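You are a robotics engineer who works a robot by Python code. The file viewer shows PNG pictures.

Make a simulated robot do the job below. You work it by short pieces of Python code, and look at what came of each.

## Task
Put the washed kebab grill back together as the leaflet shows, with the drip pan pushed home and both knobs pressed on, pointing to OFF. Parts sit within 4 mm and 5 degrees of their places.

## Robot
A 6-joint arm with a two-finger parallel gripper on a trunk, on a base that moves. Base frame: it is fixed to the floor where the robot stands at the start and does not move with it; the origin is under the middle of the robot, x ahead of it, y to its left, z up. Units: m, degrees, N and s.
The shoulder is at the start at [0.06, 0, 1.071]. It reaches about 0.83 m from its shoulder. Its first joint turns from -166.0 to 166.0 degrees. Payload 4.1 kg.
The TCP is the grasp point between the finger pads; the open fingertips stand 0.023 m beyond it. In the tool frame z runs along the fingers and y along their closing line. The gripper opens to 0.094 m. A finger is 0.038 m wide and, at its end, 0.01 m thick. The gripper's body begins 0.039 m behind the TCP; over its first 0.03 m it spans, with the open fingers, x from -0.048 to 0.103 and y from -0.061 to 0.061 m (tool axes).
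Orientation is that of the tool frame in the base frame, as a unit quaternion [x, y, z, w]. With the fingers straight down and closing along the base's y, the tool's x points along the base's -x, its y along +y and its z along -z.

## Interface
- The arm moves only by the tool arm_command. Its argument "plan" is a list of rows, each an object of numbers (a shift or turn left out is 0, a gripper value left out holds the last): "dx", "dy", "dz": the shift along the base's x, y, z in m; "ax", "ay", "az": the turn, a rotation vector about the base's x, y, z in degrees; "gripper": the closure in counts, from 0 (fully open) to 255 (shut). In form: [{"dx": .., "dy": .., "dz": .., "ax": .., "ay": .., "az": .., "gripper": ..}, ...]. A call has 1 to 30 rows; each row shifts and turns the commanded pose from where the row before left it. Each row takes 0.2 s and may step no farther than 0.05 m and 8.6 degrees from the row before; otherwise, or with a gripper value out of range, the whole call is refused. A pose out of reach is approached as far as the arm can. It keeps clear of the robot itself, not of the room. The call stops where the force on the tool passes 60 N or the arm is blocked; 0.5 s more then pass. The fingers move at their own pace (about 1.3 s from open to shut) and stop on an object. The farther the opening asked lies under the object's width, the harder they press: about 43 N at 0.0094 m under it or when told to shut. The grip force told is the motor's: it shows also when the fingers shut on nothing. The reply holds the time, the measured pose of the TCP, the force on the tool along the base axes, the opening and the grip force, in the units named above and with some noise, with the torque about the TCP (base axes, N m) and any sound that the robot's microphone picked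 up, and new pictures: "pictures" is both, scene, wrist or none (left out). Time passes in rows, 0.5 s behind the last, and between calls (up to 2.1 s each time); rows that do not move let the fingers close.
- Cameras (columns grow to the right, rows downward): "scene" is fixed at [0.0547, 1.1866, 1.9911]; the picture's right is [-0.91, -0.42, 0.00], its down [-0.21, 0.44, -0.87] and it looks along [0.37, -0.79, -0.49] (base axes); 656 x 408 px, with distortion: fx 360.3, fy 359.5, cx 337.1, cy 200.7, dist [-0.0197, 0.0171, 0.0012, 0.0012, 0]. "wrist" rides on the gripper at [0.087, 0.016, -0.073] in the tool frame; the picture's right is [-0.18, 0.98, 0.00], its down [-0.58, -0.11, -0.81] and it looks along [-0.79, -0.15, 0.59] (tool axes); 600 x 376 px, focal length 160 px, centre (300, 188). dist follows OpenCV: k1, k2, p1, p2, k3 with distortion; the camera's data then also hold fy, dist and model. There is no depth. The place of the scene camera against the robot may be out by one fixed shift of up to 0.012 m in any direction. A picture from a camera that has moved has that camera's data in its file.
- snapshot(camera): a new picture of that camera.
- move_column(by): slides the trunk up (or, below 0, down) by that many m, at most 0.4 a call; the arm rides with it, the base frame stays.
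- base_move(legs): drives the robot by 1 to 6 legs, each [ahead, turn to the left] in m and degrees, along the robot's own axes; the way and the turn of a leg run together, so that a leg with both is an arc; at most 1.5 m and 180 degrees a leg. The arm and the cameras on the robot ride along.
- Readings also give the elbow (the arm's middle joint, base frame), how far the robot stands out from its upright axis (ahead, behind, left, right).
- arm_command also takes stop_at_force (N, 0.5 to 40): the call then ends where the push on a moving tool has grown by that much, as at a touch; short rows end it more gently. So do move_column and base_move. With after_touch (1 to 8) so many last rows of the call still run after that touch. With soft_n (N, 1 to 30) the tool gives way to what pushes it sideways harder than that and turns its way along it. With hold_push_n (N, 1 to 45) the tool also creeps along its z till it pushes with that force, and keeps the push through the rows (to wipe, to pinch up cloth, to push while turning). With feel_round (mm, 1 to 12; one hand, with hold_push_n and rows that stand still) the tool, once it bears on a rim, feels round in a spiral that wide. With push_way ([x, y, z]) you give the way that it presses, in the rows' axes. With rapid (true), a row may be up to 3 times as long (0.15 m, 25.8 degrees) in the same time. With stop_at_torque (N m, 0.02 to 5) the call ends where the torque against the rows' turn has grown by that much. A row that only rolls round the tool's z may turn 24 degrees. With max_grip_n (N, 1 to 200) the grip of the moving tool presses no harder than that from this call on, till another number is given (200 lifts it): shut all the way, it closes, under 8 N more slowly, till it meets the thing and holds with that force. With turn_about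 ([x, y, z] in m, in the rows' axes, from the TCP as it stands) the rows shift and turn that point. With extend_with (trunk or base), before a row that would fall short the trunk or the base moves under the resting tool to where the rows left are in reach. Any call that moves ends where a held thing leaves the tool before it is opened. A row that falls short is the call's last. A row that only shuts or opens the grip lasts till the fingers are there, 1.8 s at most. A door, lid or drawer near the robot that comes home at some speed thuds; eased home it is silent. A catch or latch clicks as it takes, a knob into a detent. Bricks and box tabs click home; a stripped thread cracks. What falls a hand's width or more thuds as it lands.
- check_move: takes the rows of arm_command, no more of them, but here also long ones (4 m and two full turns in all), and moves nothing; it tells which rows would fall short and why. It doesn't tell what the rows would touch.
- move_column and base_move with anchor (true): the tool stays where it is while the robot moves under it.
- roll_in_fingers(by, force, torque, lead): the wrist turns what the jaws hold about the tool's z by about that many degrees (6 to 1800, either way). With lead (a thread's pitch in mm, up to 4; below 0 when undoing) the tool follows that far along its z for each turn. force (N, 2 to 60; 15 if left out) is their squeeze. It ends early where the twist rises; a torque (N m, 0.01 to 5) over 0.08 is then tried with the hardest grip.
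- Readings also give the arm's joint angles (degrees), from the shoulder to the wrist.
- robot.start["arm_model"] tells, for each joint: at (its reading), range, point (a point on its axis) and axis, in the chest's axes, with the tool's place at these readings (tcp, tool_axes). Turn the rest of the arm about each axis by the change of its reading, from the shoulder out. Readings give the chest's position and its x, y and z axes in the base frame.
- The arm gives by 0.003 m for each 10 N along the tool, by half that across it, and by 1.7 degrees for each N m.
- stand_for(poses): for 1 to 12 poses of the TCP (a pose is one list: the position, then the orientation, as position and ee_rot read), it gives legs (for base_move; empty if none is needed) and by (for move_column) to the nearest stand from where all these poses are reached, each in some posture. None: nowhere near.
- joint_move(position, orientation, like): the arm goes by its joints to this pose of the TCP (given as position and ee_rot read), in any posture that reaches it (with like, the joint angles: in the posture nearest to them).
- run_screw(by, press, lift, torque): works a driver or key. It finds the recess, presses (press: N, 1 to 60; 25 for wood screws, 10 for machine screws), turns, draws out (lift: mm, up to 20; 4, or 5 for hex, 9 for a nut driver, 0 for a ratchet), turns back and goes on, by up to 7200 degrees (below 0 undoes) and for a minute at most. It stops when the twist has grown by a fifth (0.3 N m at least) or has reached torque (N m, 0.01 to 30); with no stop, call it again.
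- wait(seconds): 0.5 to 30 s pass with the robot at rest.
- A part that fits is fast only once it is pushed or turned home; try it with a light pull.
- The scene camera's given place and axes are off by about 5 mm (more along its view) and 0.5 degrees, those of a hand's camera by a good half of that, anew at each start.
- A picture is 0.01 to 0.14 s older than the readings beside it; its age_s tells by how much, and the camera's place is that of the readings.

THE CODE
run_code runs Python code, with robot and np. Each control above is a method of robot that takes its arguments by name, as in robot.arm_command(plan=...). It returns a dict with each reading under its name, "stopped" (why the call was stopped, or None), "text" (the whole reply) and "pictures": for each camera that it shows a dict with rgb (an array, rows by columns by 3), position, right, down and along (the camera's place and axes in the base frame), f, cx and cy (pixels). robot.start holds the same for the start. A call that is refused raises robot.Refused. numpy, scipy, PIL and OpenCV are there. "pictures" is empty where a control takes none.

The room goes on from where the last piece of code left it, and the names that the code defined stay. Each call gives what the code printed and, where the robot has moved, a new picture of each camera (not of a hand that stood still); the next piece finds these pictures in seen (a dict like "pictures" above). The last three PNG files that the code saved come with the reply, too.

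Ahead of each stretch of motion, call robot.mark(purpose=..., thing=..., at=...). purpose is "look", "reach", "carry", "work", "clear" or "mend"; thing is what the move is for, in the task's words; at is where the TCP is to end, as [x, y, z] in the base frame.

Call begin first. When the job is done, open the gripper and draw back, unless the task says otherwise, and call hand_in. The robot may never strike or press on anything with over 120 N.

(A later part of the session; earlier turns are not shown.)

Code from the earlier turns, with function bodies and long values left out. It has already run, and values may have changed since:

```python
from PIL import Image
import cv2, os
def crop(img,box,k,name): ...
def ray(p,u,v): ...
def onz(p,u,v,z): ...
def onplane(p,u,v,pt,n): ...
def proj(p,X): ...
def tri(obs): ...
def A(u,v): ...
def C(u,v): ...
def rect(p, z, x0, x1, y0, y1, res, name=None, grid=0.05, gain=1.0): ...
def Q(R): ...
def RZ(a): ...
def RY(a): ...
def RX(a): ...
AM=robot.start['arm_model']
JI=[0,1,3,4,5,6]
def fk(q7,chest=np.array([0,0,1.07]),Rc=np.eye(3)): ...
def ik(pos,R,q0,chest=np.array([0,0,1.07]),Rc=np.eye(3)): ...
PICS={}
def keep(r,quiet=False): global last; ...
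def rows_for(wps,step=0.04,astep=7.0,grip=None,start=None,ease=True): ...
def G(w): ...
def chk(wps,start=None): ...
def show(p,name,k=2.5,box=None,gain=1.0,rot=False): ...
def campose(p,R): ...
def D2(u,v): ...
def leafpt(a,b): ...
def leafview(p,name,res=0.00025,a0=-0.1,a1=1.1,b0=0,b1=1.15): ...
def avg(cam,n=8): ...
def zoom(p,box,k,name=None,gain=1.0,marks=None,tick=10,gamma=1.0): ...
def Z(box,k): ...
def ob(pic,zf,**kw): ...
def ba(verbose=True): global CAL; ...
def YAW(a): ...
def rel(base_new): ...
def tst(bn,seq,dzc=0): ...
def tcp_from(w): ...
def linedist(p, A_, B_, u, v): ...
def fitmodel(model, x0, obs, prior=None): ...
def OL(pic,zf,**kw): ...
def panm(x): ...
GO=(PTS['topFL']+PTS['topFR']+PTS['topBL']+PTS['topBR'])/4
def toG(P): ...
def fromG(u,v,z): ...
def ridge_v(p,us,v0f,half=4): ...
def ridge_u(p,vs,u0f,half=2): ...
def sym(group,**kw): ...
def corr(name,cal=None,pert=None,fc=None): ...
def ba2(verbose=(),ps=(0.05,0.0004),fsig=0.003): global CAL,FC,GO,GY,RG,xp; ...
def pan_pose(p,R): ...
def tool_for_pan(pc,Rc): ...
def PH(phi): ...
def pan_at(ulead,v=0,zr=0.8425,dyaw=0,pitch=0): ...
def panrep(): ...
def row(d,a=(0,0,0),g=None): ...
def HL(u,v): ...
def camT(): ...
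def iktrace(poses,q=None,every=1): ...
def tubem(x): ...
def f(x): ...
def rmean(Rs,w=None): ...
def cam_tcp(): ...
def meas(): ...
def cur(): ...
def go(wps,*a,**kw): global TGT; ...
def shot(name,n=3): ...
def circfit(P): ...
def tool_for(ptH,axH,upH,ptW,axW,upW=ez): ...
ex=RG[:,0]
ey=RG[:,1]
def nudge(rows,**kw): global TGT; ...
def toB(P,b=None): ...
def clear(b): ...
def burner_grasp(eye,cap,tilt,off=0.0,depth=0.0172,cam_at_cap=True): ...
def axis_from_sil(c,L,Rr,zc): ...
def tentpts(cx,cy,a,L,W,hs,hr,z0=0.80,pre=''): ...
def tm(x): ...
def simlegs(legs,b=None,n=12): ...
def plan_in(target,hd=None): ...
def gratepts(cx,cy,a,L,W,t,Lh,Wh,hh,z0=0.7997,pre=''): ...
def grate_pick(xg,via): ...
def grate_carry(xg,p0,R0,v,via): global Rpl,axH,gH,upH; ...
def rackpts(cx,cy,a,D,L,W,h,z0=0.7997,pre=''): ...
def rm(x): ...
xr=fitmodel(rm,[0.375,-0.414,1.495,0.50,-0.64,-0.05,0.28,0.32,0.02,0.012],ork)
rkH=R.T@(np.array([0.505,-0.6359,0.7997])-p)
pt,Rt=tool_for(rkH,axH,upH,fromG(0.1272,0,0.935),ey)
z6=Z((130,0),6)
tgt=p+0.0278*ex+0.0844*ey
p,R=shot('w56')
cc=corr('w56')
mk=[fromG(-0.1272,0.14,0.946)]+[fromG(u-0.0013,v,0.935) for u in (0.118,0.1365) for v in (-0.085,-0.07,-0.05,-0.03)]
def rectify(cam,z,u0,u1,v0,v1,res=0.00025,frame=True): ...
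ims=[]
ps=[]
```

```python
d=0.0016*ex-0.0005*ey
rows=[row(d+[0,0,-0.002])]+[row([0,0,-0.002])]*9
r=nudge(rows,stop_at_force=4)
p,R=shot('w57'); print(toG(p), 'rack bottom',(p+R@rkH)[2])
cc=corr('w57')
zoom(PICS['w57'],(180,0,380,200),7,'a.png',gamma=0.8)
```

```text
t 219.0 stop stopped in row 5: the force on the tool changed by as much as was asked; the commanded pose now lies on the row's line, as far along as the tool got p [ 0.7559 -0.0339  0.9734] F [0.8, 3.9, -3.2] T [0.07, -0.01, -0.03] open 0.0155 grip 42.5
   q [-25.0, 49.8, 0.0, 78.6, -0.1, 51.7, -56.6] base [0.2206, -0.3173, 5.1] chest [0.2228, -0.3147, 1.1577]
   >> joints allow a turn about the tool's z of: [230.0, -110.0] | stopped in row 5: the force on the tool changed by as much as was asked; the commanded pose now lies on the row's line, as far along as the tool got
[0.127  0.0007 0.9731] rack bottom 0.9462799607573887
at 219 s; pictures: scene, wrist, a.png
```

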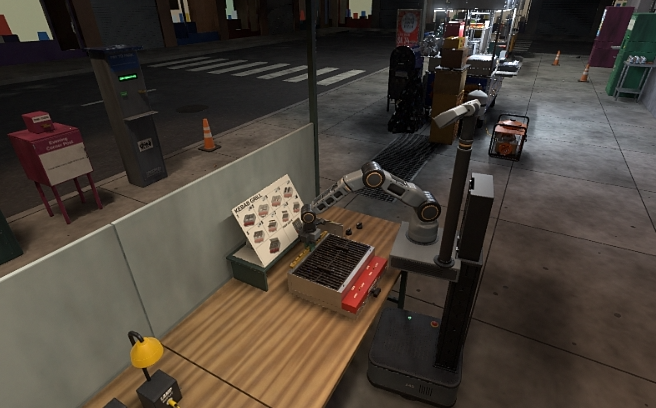

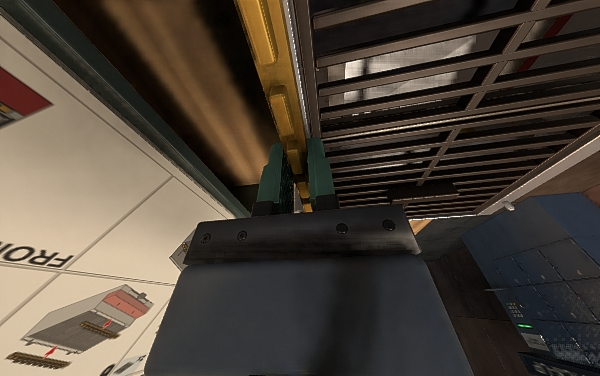

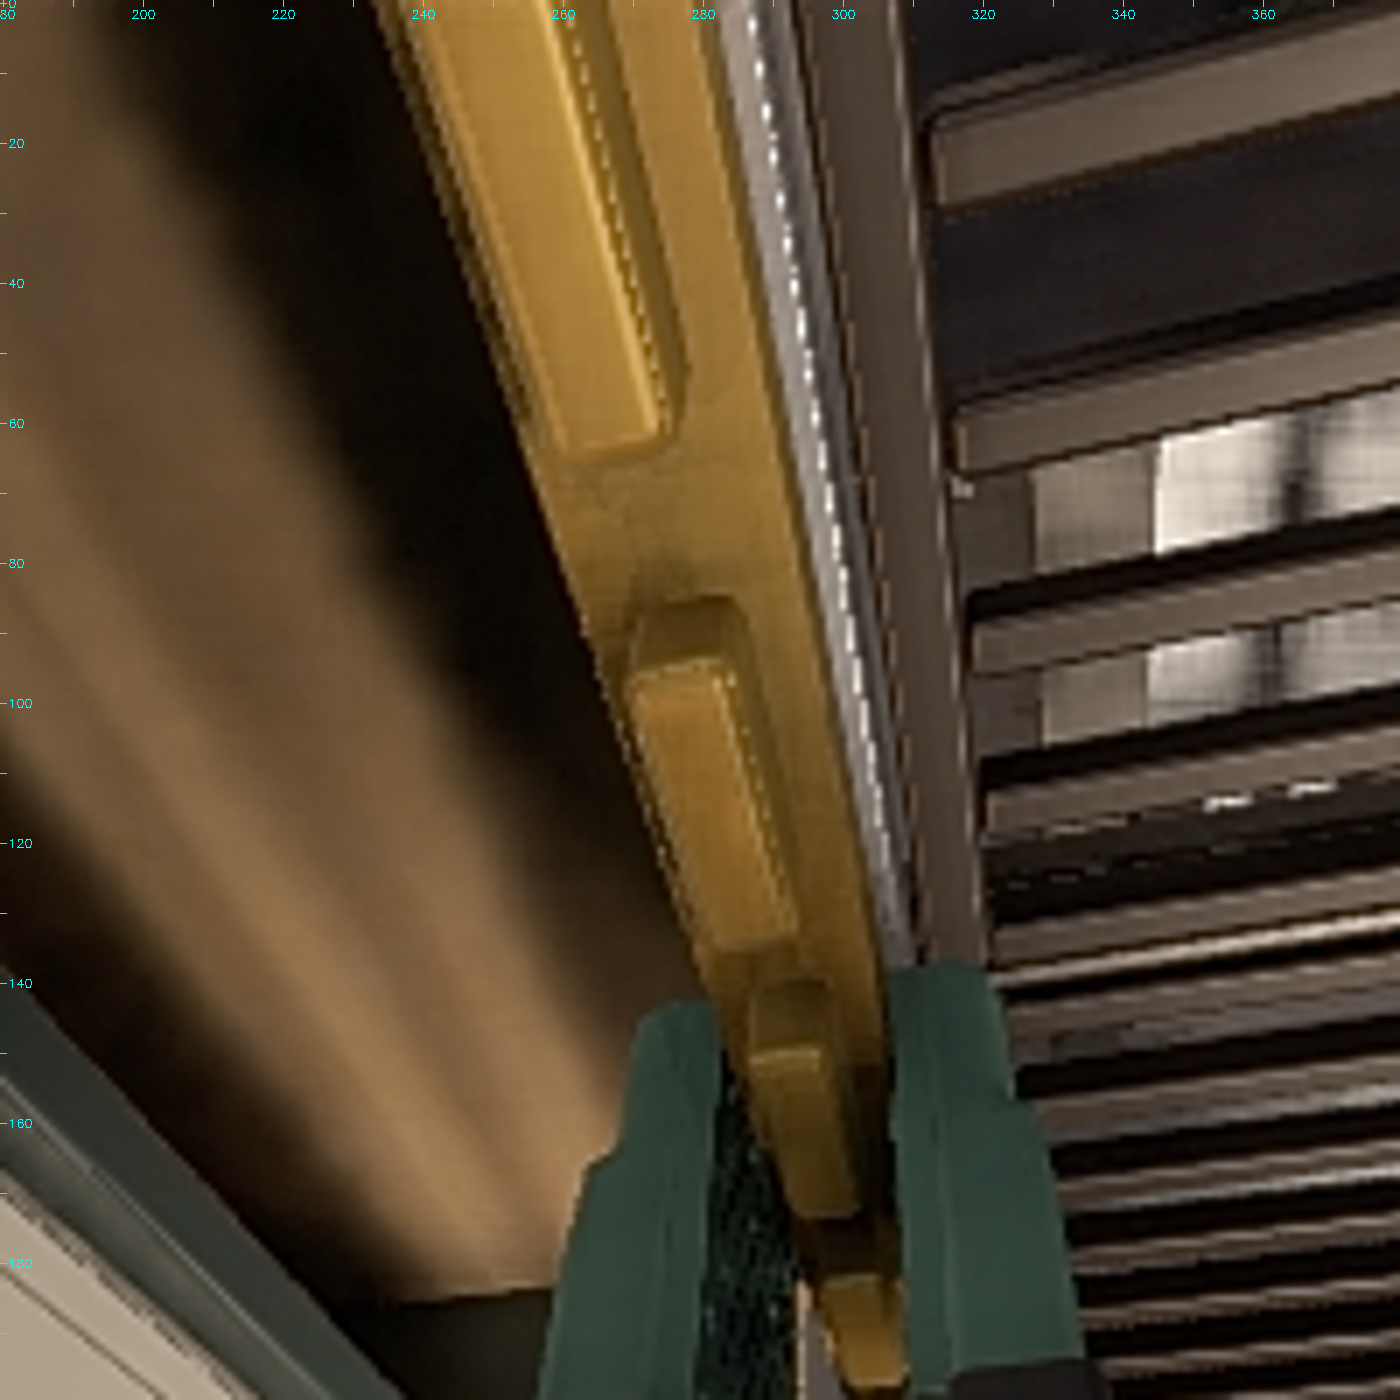

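```python
rows=[row(0.0009*ey+[0,0,-0.0015])]+[row([0,0,-0.002])]*7
r=nudge(rows,stop_at_force=7)
p,R=shot('w58'); print(toG(p), 'rack bottom',(p+R@rkH)[2])
zoom(PICS['w58'],(180,0,380,200),7,'a.png',gamma=0.8)
```

```text
t 221.0 stop stopped in row 8: the force on the tool changed by as much as was asked; the commanded pose now lies on the row's line, as far along as the tool got p [ 0.7558 -0.0354  0.9624] F [-1.0, 3.7, -2.2] T [0.01, -0.05, 0.02] open 0.0155 grip 43.1
   q [-25.0, 51.0, 0.0, 78.4, -0.2, 50.9, -56.5] base [0.2206, -0.3173, 5.0] chest [0.2226, -0.3147, 1.1577]
   >> joints allow a turn about the tool's z of: [230.0, -110.0] | stopped in row 8: the force on the tool changed by as much as was asked; the commanded pose now lies on the row's line, as far along as the tool got
[0.1275 0.0003 0.9626] rack bottom 0.9357825286999957
at 221 s; pictures: scene, wrist, a.png
```

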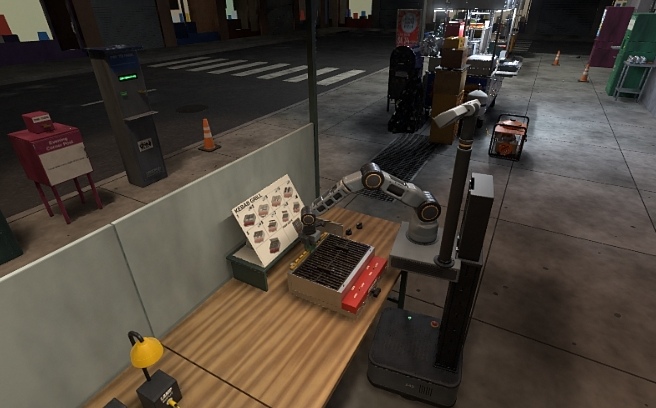

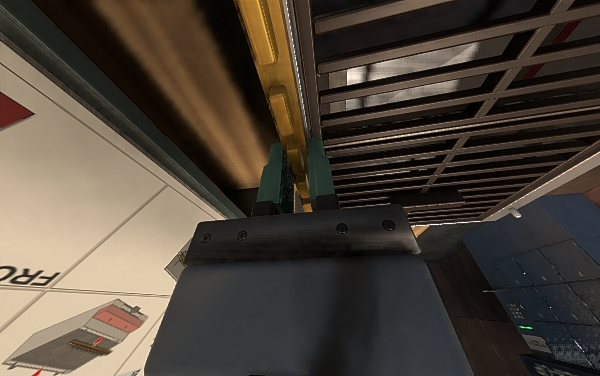

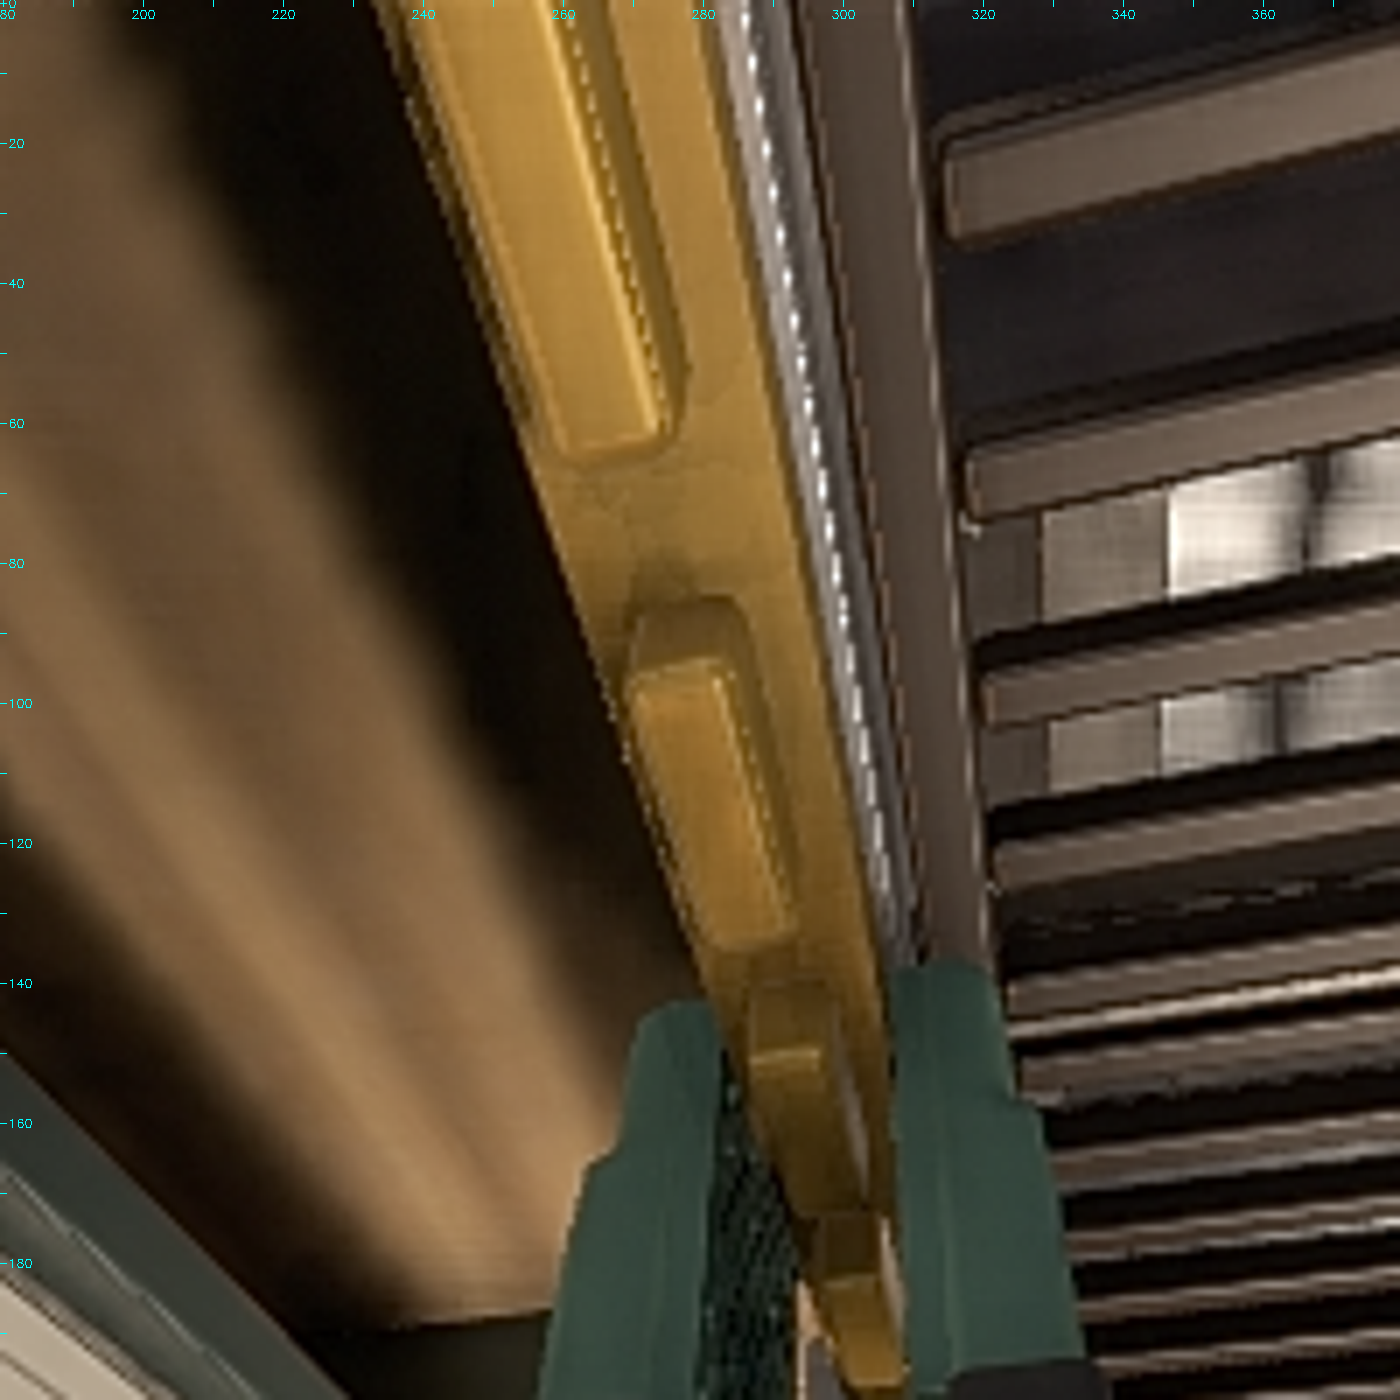

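```python
robot.mark(purpose='work',thing='skewer rack',at=(p+[0,0,-0.001]).tolist())
r=nudge([row([0,0,-0.002])]*2+[row([0,0,0])]*2)
p,R=cur(); print(toG(p),(p+R@rkH)[2])
```

```text
t 221.9 stop None p [ 0.7557 -0.0354  0.9624] F [0.7, 3.3, 3.8] T [-0.05, 0.05, -0.03] open 0.0155 grip 42.9
   q [-25.1, 51.0, 0.0, 78.4, -0.3, 50.8, -56.4] base [0.2207, -0.3173, 5.1] chest [0.2224, -0.3149, 1.1577]
   >> mean force: [0.3, 3.72, 4.09] | joints allow a turn about the tool's z of: [230.0, -110.0]
[ 0.1272 -0.0003  0.9628] 0.9359319726578109
at 222 s; pictures: scene, wrist
```

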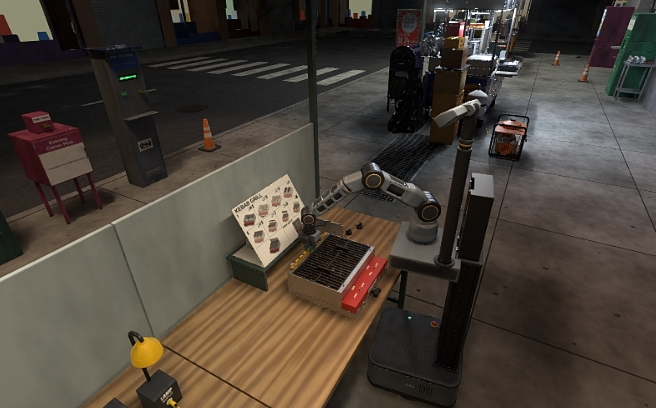

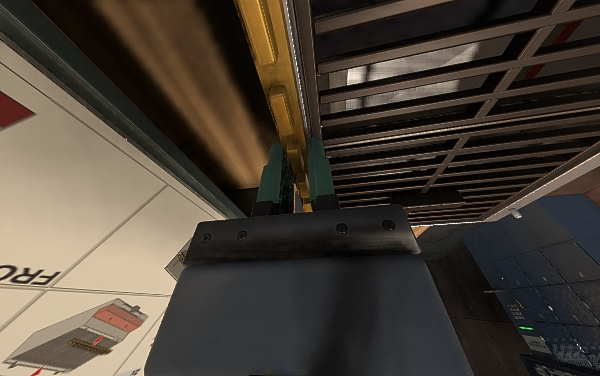

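```python
hd=np.radians(5.1); fw=np.array([np.cos(hd),np.sin(hd),0])
RA=YAW(85.8); pA=np.array([0.3773,-0.414,0.8268])
for d in (0.13,0.15,0.17):
    print('back',d)
    sh=d*fw
    iktrace([(pA+[0,-0.05,0.19]+sh,RA),(pA+[0,-0.05,0.08]+sh,RA),(pA+sh,RA),(pA+[0.03,0.03,0.17]+sh,RA),(np.array([0.45,-0.25,1.0])+sh,RA),(fromG(-0.1272,0,0.962)+sh,Rt)])
print([AM['range'][i] for i in JI])
```

```text
back 0.13
[ 0.507 -0.452  1.017] [  38.    5.  144.    0.   31. -118.] 0.0
[ 0.507 -0.452  0.907] [  38.   29.  143.    0.    8. -118.] 0.0
[ 0.507 -0.402  0.827] [  28.   47.  141.   -0.   -8. -108.] 0.0
[ 0.537 -0.372  0.997] [  19.    9.  145.    0.   26. -100.] 0.0
[ 0.579 -0.238  1.   ] [ -8.  14. 137.   0.  29. -72.] 0.0
[ 0.631 -0.01   0.962] [-36.  38. 103.  -0.  39. -46.] 0.0
back 0.15
[ 0.527 -0.451  1.017] [  35.    7.  141.    0.   31. -116.] 0.0
[ 0.527 -0.451  0.907] [  35.   30.  140.    0.   10. -116.] 0.0
[ 0.527 -0.401  0.827] [  26.   47.  138.   -0.   -5. -106.] 0.0
[ 0.557 -0.371  0.997] [ 18.  11. 142.   0.  27. -98.] 0.0
[ 0.599 -0.237  1.   ] [ -8.  16. 133.   0.  31. -73.] 0.0
[ 0.651 -0.008  0.962] [-34.  41.  99.  -0.  41. -47.] 0.0
back 0.17
[ 0.547 -0.449  1.017] [  33.   10.  138.    0.   32. -114.] 0.0
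[ 0.547 -0.449  0.907] [  33.   31.  137.    0.   12. -114.] 0.0
[ 0.547 -0.399  0.827] [  24.   48.  134.   -0.   -2. -104.] 0.0
[ 0.577 -0.369  0.997] [ 17.  14. 138.   0.  28. -97.] 0.0
[ 0.619 -0.235  1.   ] [ -7.  19. 129.   0.  32. -73.] 0.0
[ 0.671 -0.006  0.962] [-33.  43.  95.  -0.  43. -48.] 0.0
[[-164.0, 164.0], [-84.0, 118.0], [2.0, 147.0], [-164.0, 164.0], [-115.0, 115.0], [-172.0, 172.0]]
at 222 s; pictures: none, as the robot has not moved
```

```python
p,R=cur()
ph=np.array([0.3725,-0.480,1.0])+0.15*fw
robot.mark(purpose='clear',thing='skewer rack',at=(p+[0,0,0.05]).tolist())
r=nudge([row([0,0,0.001],g=G(0.040)),row([0,0,0]),row([0,0,0])])
p,R=cur()
robot.mark(purpose='reach',thing='second skewer rack',at=pA.tolist())
r=go([(p+[0,0,0.035],R),(p+[-0.05,-0.08,0.06],R),(np.array([0.60,-0.32,1.02]),RA),(ph,RA)],step=0.04)
shot('w59')
simlegs([[-0.15,0]])
r=keep(robot.base_move(legs=[[-0.15,0]]))
p,R=shot('w60'); cc=corr('w60')
m=rackpts(*xr[:3],*xr[6:]); pts=[v for k,v in m.items() if not isinstance(v,tuple)]
zoom(PICS['w60'],(220,0,400,220),7,'a.png',gamma=0.8,marks=proj(cc,pts))
zoom(PICS['w59'],(0,0,600,376),3,'b.png',gamma=0.8)
```

```text
t 223.1 stop None p [ 0.7566 -0.0368  0.9602] F [-0.3, 1.0, -0.1] T [0.0, 0.02, 0.01] open 0.0406 grip 0.1
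   q [-25.0, 51.2, 0.0, 78.5, -0.3, 50.5, -56.4] base [0.2206, -0.3173, 5.0] chest [0.2226, -0.3151, 1.1577]
   >> mean force: [0.15, 0.32, -0.06] | joints allow a turn about the tool's z of: [230.0, -110.0]
t 226.9 stop None p [ 0.5222 -0.4676  1.    ] F [0.8, -1.4, -0.4] T [0.02, 0.05, -0.01] open 0.0406 grip 0.1
   q [38.4, 11.3, 0.0, 140.5, 0.2, 28.3, -119.3] base [0.2206, -0.3173, 5.1] chest [0.2214, -0.3159, 1.1569]
   >> joints allow a turn about the tool's z of: [290.0, -50.0]
  -> 0.071 -0.331 5.1 {'leg': 0.038, 'firebox': 0.104, 'panel': 0.038}
t 228.1 stop None p [ 0.3711 -0.4796  1.0009] F [-0.4, -0.2, 0.9] T [0.02, -0.04, 0.05] open 0.0406 grip 0.1
   q [38.4, 11.3, 0.0, 140.5, 0.3, 28.3, -119.3] base [0.0733, -0.3326, 5.5] chest [0.0696, -0.3292, 1.157]
at 228 s; pictures: scene, wrist, a.png, b.png
```

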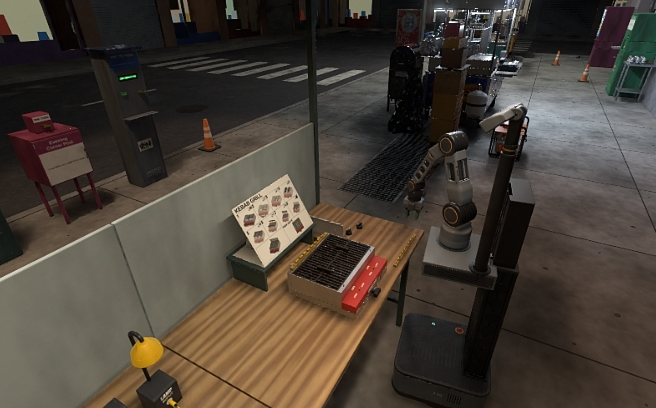

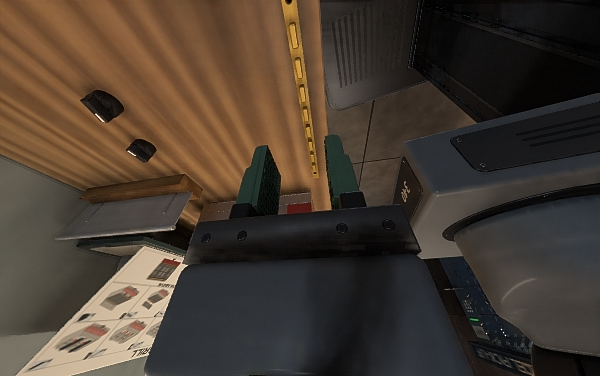

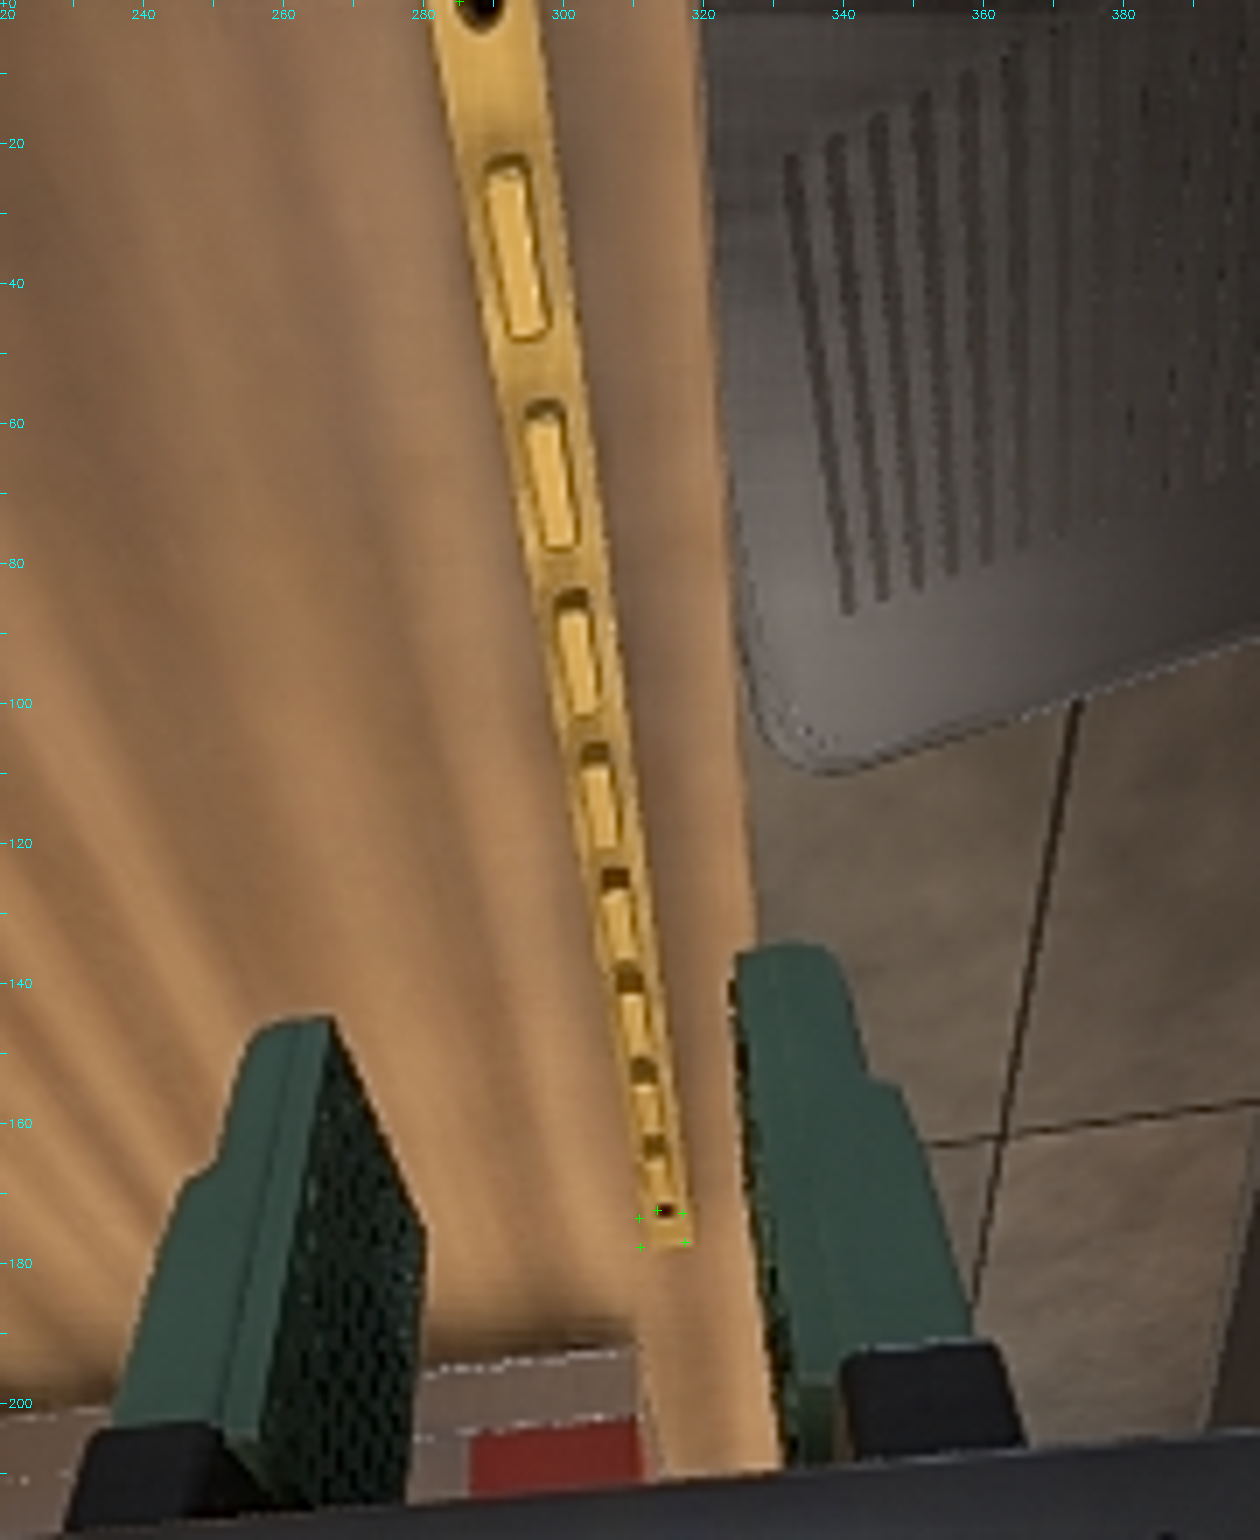

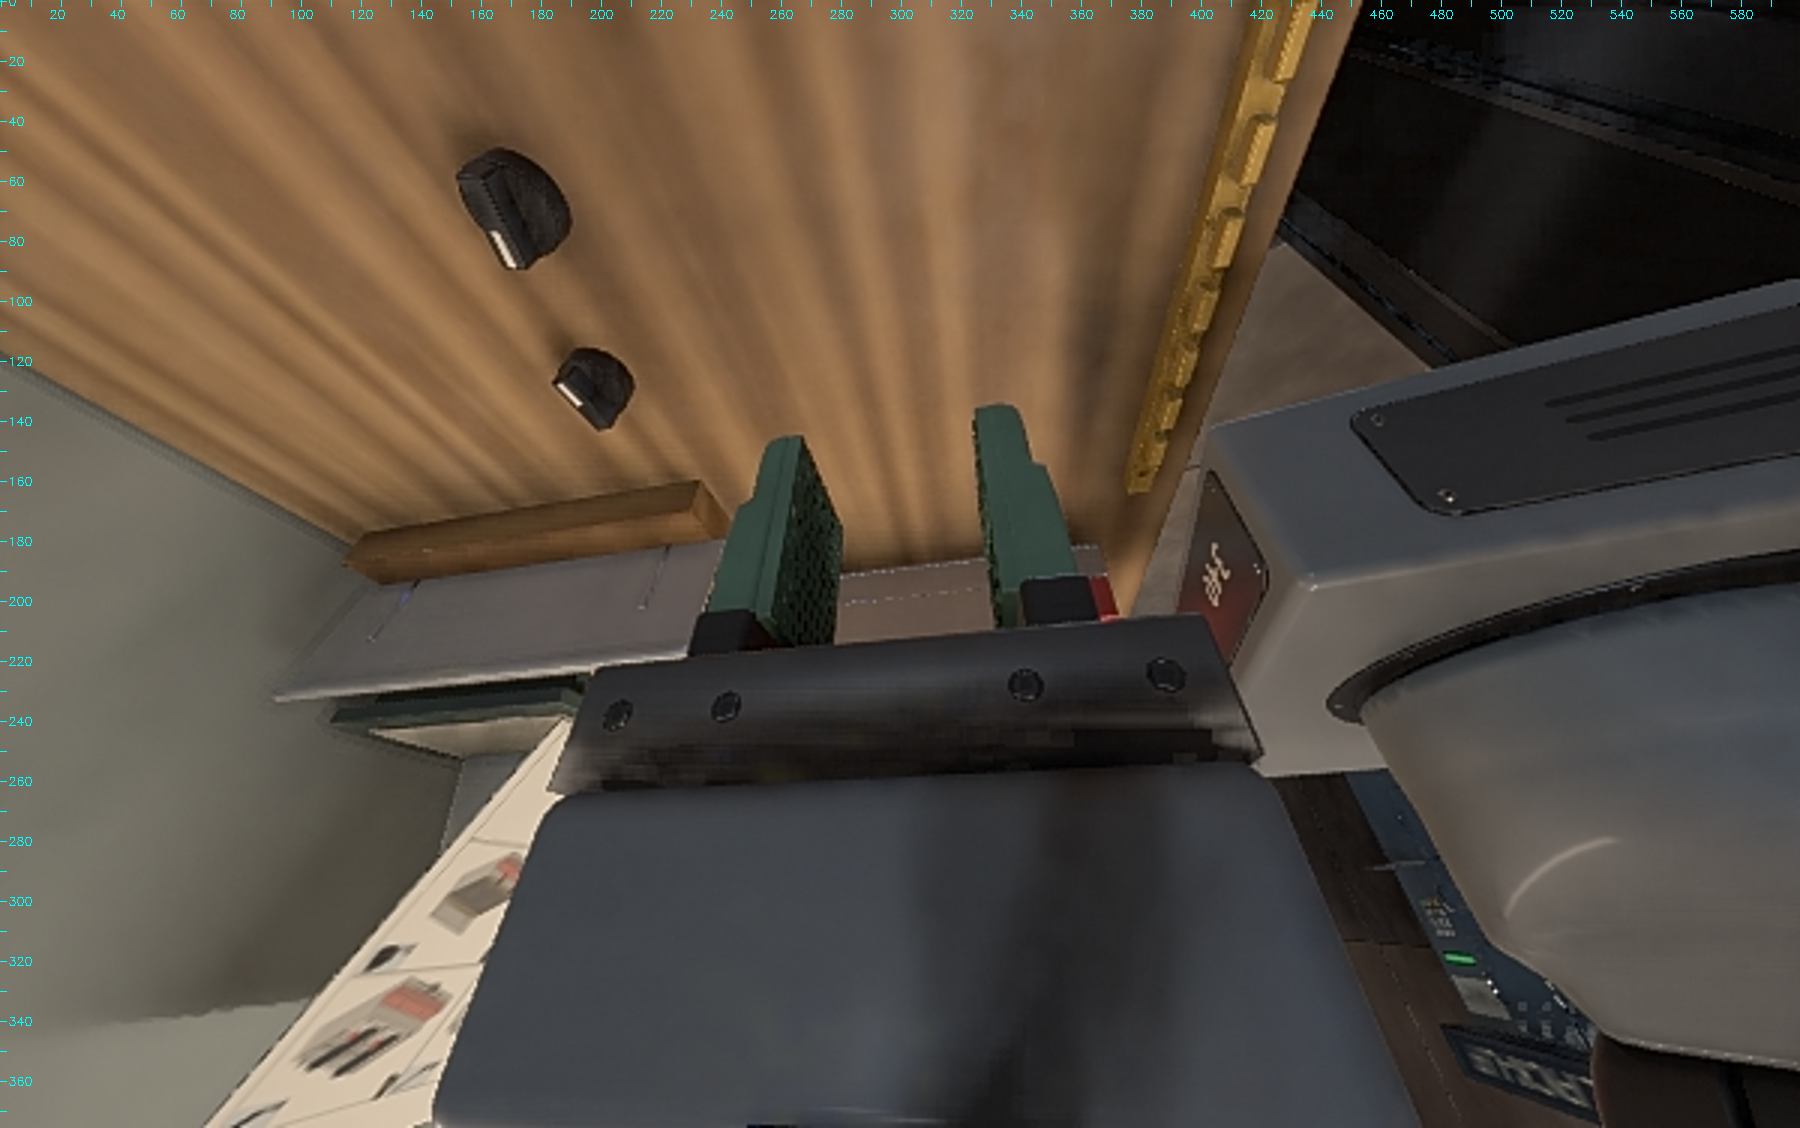

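```python
z7=Z((220,0),7); c60=corr('w60')
hn=onz(c60,*z7(481,8),0.8133); hf=onz(c60,*z7(665,1211),0.8133); print(hn,hf,(hn+hf)/2,np.linalg.norm(hf-hn),np.degrees(np.arctan2(*(hf-hn)[1::-1])))
TA={'1n':z7(505,170),'1f':z7(527,337),'2n':z7(544,420),'2f':z7(562,548),'3n':z7(573,609),'3f':z7(585,714),'4n':z7(596,763),'5n':z7(616,889),'6n':z7(631,993),'7n':z7(646,1082),'8n':z7(656,1158)}
for k,v in TA.items():
    P=onz(c60,*v,0.8205); i=int(k[0]); s=(i-4.5)*0.032+(-0.01 if k[1]=='n' else 0.01)
    print(k,P.round(4),(P-s*(RZ(85.8)@[1,0,0])).round(4))
for q in [(432,20),(500,400),(575,830),(647,1240),(541,20),(592,450),(650,900),(692,1240)]: print(onz(c60,*z7(*q),0.8133).round(4))
print(PICS['w60']['tcp'])
```

```text
[ 0.3642 -0.5514  0.8133] [ 0.3851 -0.2742  0.8133] [ 0.3747 -0.4128  0.8133] 0.27793545243673223 85.68808179258751
1n [ 0.3652 -0.5349  0.8205] [ 0.3741 -0.4133  0.8205]
1f [ 0.3673 -0.5144  0.8205] [ 0.3748 -0.4127  0.8205]
2n [ 0.3675 -0.5024  0.8205] [ 0.3741 -0.4126  0.8205]
2f [ 0.3694 -0.4818  0.8205] [ 0.3745 -0.412   0.8205]
3n [ 0.3699 -0.4707  0.8205] [ 0.3741 -0.4129  0.8205]
3f [ 0.3723 -0.4497  0.8205] [ 0.3751 -0.4118  0.8205]
4n [ 0.3724 -0.4384  0.8205] [ 0.3743 -0.4125  0.8205]
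5n [ 0.3747 -0.4059  0.8205] [ 0.3743 -0.4119  0.8205]
6n [ 0.3774 -0.3738  0.8205] [ 0.3746 -0.4117  0.8205]
7n [ 0.3795 -0.341   0.8205] [ 0.3743 -0.4108  0.8205]
8n [ 0.3824 -0.3085  0.8205] [ 0.3749 -0.4102  0.8205]
[ 0.3718 -0.5521  0.8133]
[ 0.3752 -0.5054  0.8133]
[ 0.3819 -0.4196  0.8133]
[ 0.3941 -0.2603  0.8133]
[ 0.3558 -0.548   0.8133]
[ 0.3604 -0.4937  0.8133]
[ 0.3676 -0.3959  0.8133]
[ 0.3785 -0.2562  0.8133]
(array([ 0.3703, -0.4807,  1.0004]), array([[-0.0695, -0.9976,  0.002 ],
       [-0.9976,  0.0695,  0.0034],
       [-0.0036, -0.0017, -1.    ]]))
at 228 s; pictures: none, as the robot has not moved
```

```python
pA=np.array([0.3745,-0.4126,0.8268]); RA=YAW(85.7)
robot.mark(purpose='reach',thing='second skewer rack',at=pA.tolist())
r=go([(pA+[-0.001,-0.012,0.07],RA),(pA+[0,0,0.014],RA)],step=0.035)
shot('w61')
r=go([(pA,RA)],step=0.005,stop_at_force=4)
if not r['stopped']:
    r=nudge([row([0,0,0],g=255)])
    p,R=shot('w62'); print(p,R)
    a=zoom(PICS['w62'],(210,0,340,220),6,gamma=0.8); b=zoom(PICS['w58'],(210,0,340,220),6,gamma=0.8)
    Image.fromarray(np.hstack([a,b])).save('a.png')
```

```text
t 229.9 stop None p [ 0.3779 -0.412   0.841 ] F [-0.2, 0.3, 0.1] T [-0.01, -0.02, 0.01] open 0.0406 grip 0.0
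   q [25.1, 44.2, 0.0, 138.7, 0.0, -2.7, -105.3] base [0.0737, -0.3325, 5.5] chest [0.0718, -0.3287, 1.1567]
   >> joints allow a turn about the tool's z of: [60.0, -70.0]
t 231.1 stop None p [ 0.3749 -0.411   0.8273] F [-0.8, 0.5, 0.7] T [0.0, -0.03, -0.04] open 0.0406 grip 0.1
   q [25.2, 47.3, 0.0, 138.0, -0.3, -5.0, -105.1] base [0.0736, -0.3325, 5.5] chest [0.0716, -0.3286, 1.1567]
   >> joints allow a turn about the tool's z of: [60.0, -70.0]
t 232.3 stop None p [ 0.3749 -0.411   0.8272] F [0.3, -0.9, -0.5] T [-0.51, 0.02, 0.02] open 0.0157 grip 42.9
   q [25.2, 47.3, 0.0, 138.0, -0.6, -5.1, -105.3] base [0.0736, -0.3325, 5.5] chest [0.0717, -0.3286, 1.1567]
   >> mean force: [0.15, -0.18, 0.55] | joints allow a turn about the tool's z of: [60.0, -70.0]
[ 0.3744 -0.412   0.827 ] [[-0.074  -0.9973 -0.0019]
 [-0.9973  0.074   0.0016]
 [-0.0015  0.002  -1.    ]]
at 232 s; pictures: scene, wrist, a.png
```

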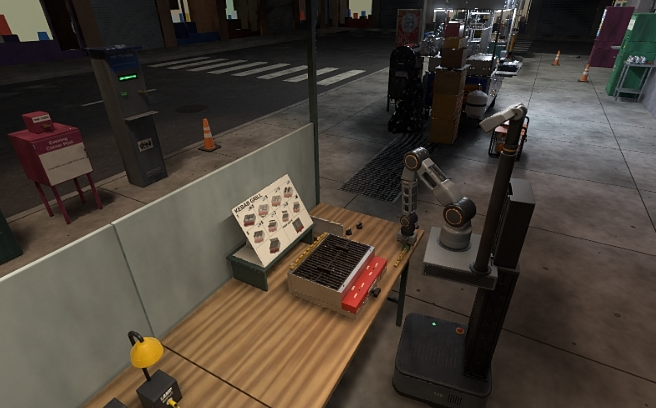

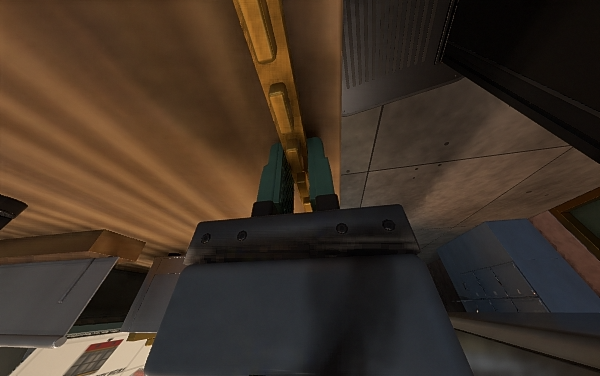

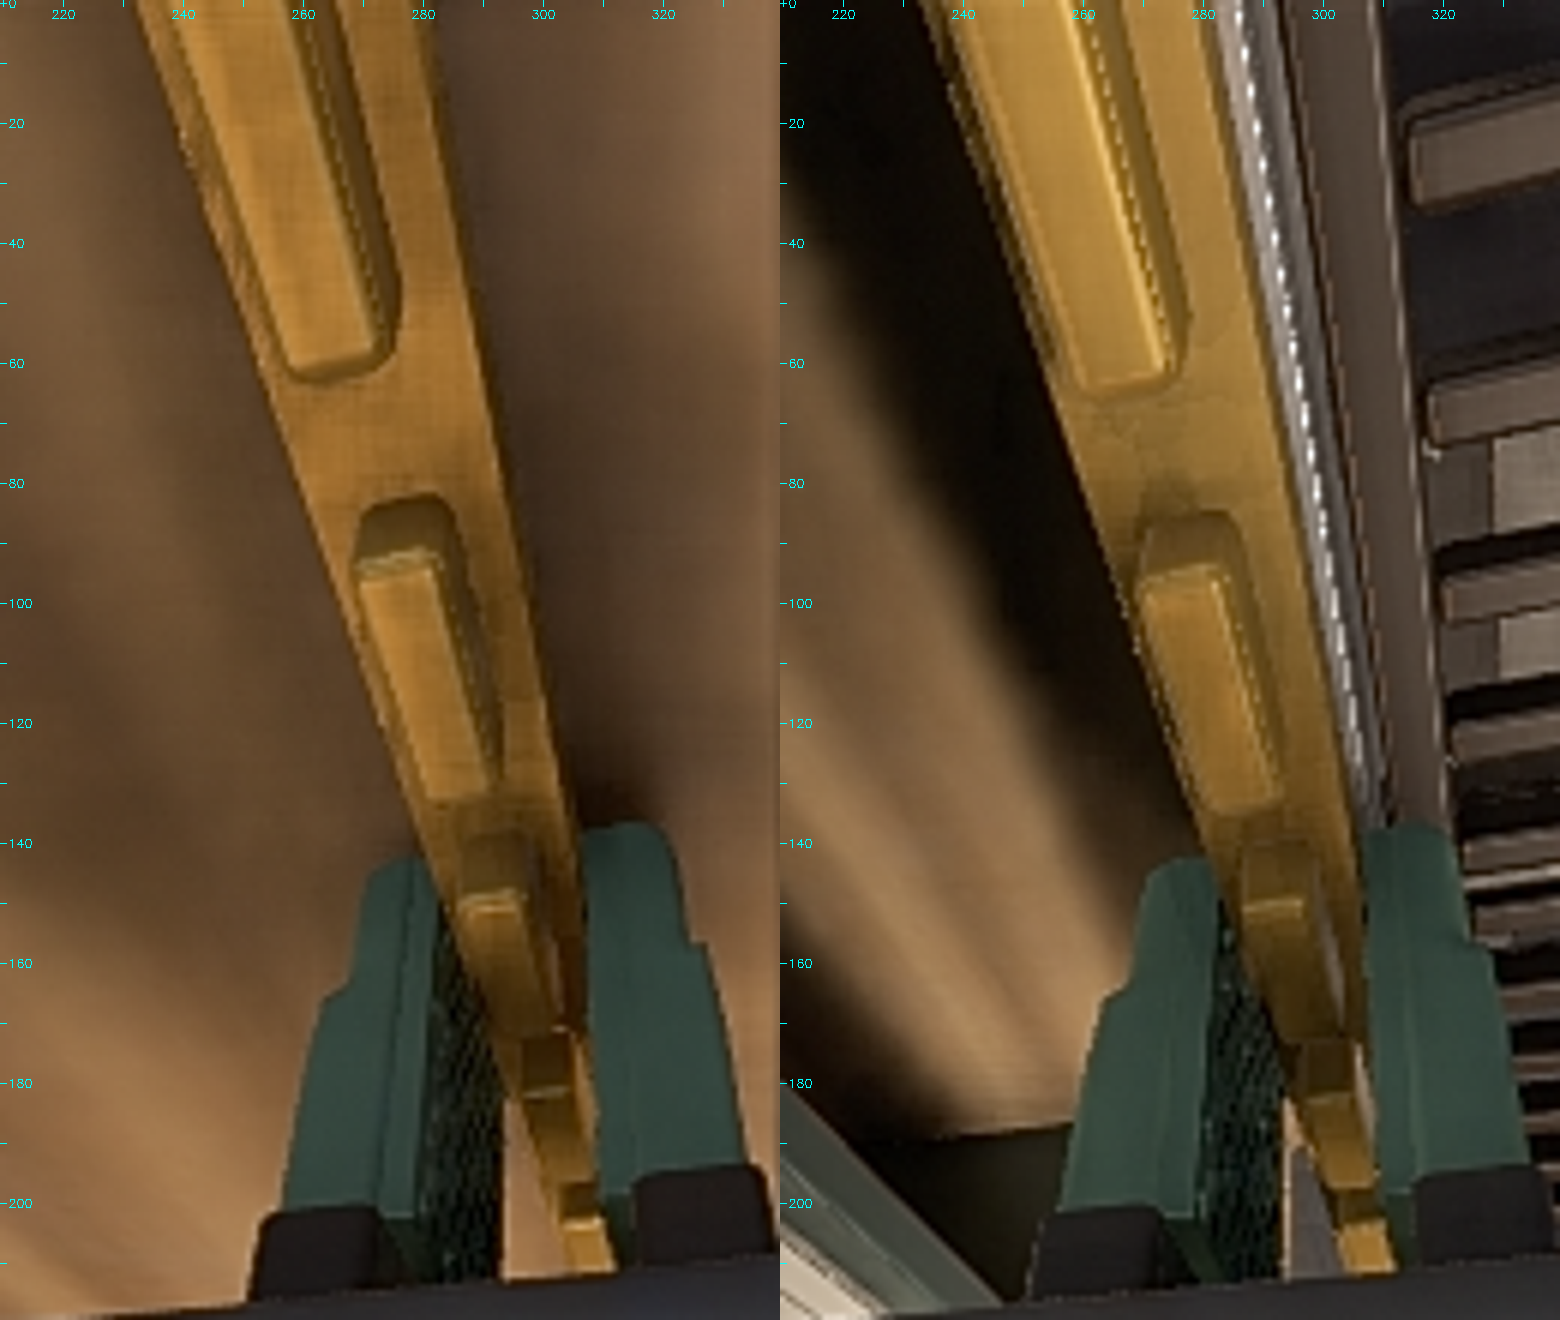

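```python
p,R=PICS['w62']['tcp']
rkA=rkH+[0.0008,0,0.0003]
ptA,RtA=tool_for(rkA,np.array([-1.,0,0]),np.array([0,0,-1.]),fromG(-0.1272,0,0.935),ey); print(ptA,RtA)
robot.mark(purpose='carry',thing='second skewer rack',at=ptA.tolist())
pin=ptA-0.03*ex-0.085*ey+[0,0,0.036]
r=go([(p+[0.003,0,0.06],R),(np.array([0.392,-0.385,0.985]),RtA),(np.array([0.43,-0.26,1.01]),RtA),(pin,RtA)],step=0.04,astep=6.5)
p,R=shot('w63'); cc=corr('w63')
mk=[fromG(-0.1272,-0.14,0.946),fromG(-0.1272,-0.14,0.935),fromG(-0.1747,-0.08,0.896),fromG(-0.1747,0.08,0.896),fromG(0.1272,0.14,0.946),fromG(0.1272,-0.14,0.946)]+[fromG(u,v,0.935) for u in (-0.118,-0.1365) for v in (-0.16,-0.11,-0.08,-0.04,0)]
zoom(PICS['w63'],(130,0,430,230),6,'a.png',gamma=0.8,marks=proj(cc,mk))
zoom(PICS['w63'],(0,60,240,280),7,'b.png',gamma=0.8,marks=proj(cc,mk))
print(toG(p),R)
```

```text
[ 0.5018 -0.0208  0.9622] [[-0.0565 -0.9984  0.    ]
 [-0.9984  0.0565  0.    ]
 [ 0.      0.     -1.    ]]
t 235.5 stop None p [ 0.4662 -0.1036  0.9969] F [0.4, 0.3, -2.7] T [0.01, 0.02, 0.02] open 0.0157 grip 43.1
   q [-28.0, 25.9, 0.0, 117.3, 0.0, 36.8, -53.4] base [0.0736, -0.3325, 5.5] chest [0.0717, -0.3284, 1.1567]
   >> joints allow a turn about the tool's z of: [220.0, -120.0]
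[-0.1579 -0.0848  0.9974] [[-0.0561 -0.9984  0.0001]
 [-0.9984  0.0561 -0.0002]
 [ 0.0002 -0.0002 -1.    ]]
at 236 s; pictures: scene, wrist, a.png, b.png
```

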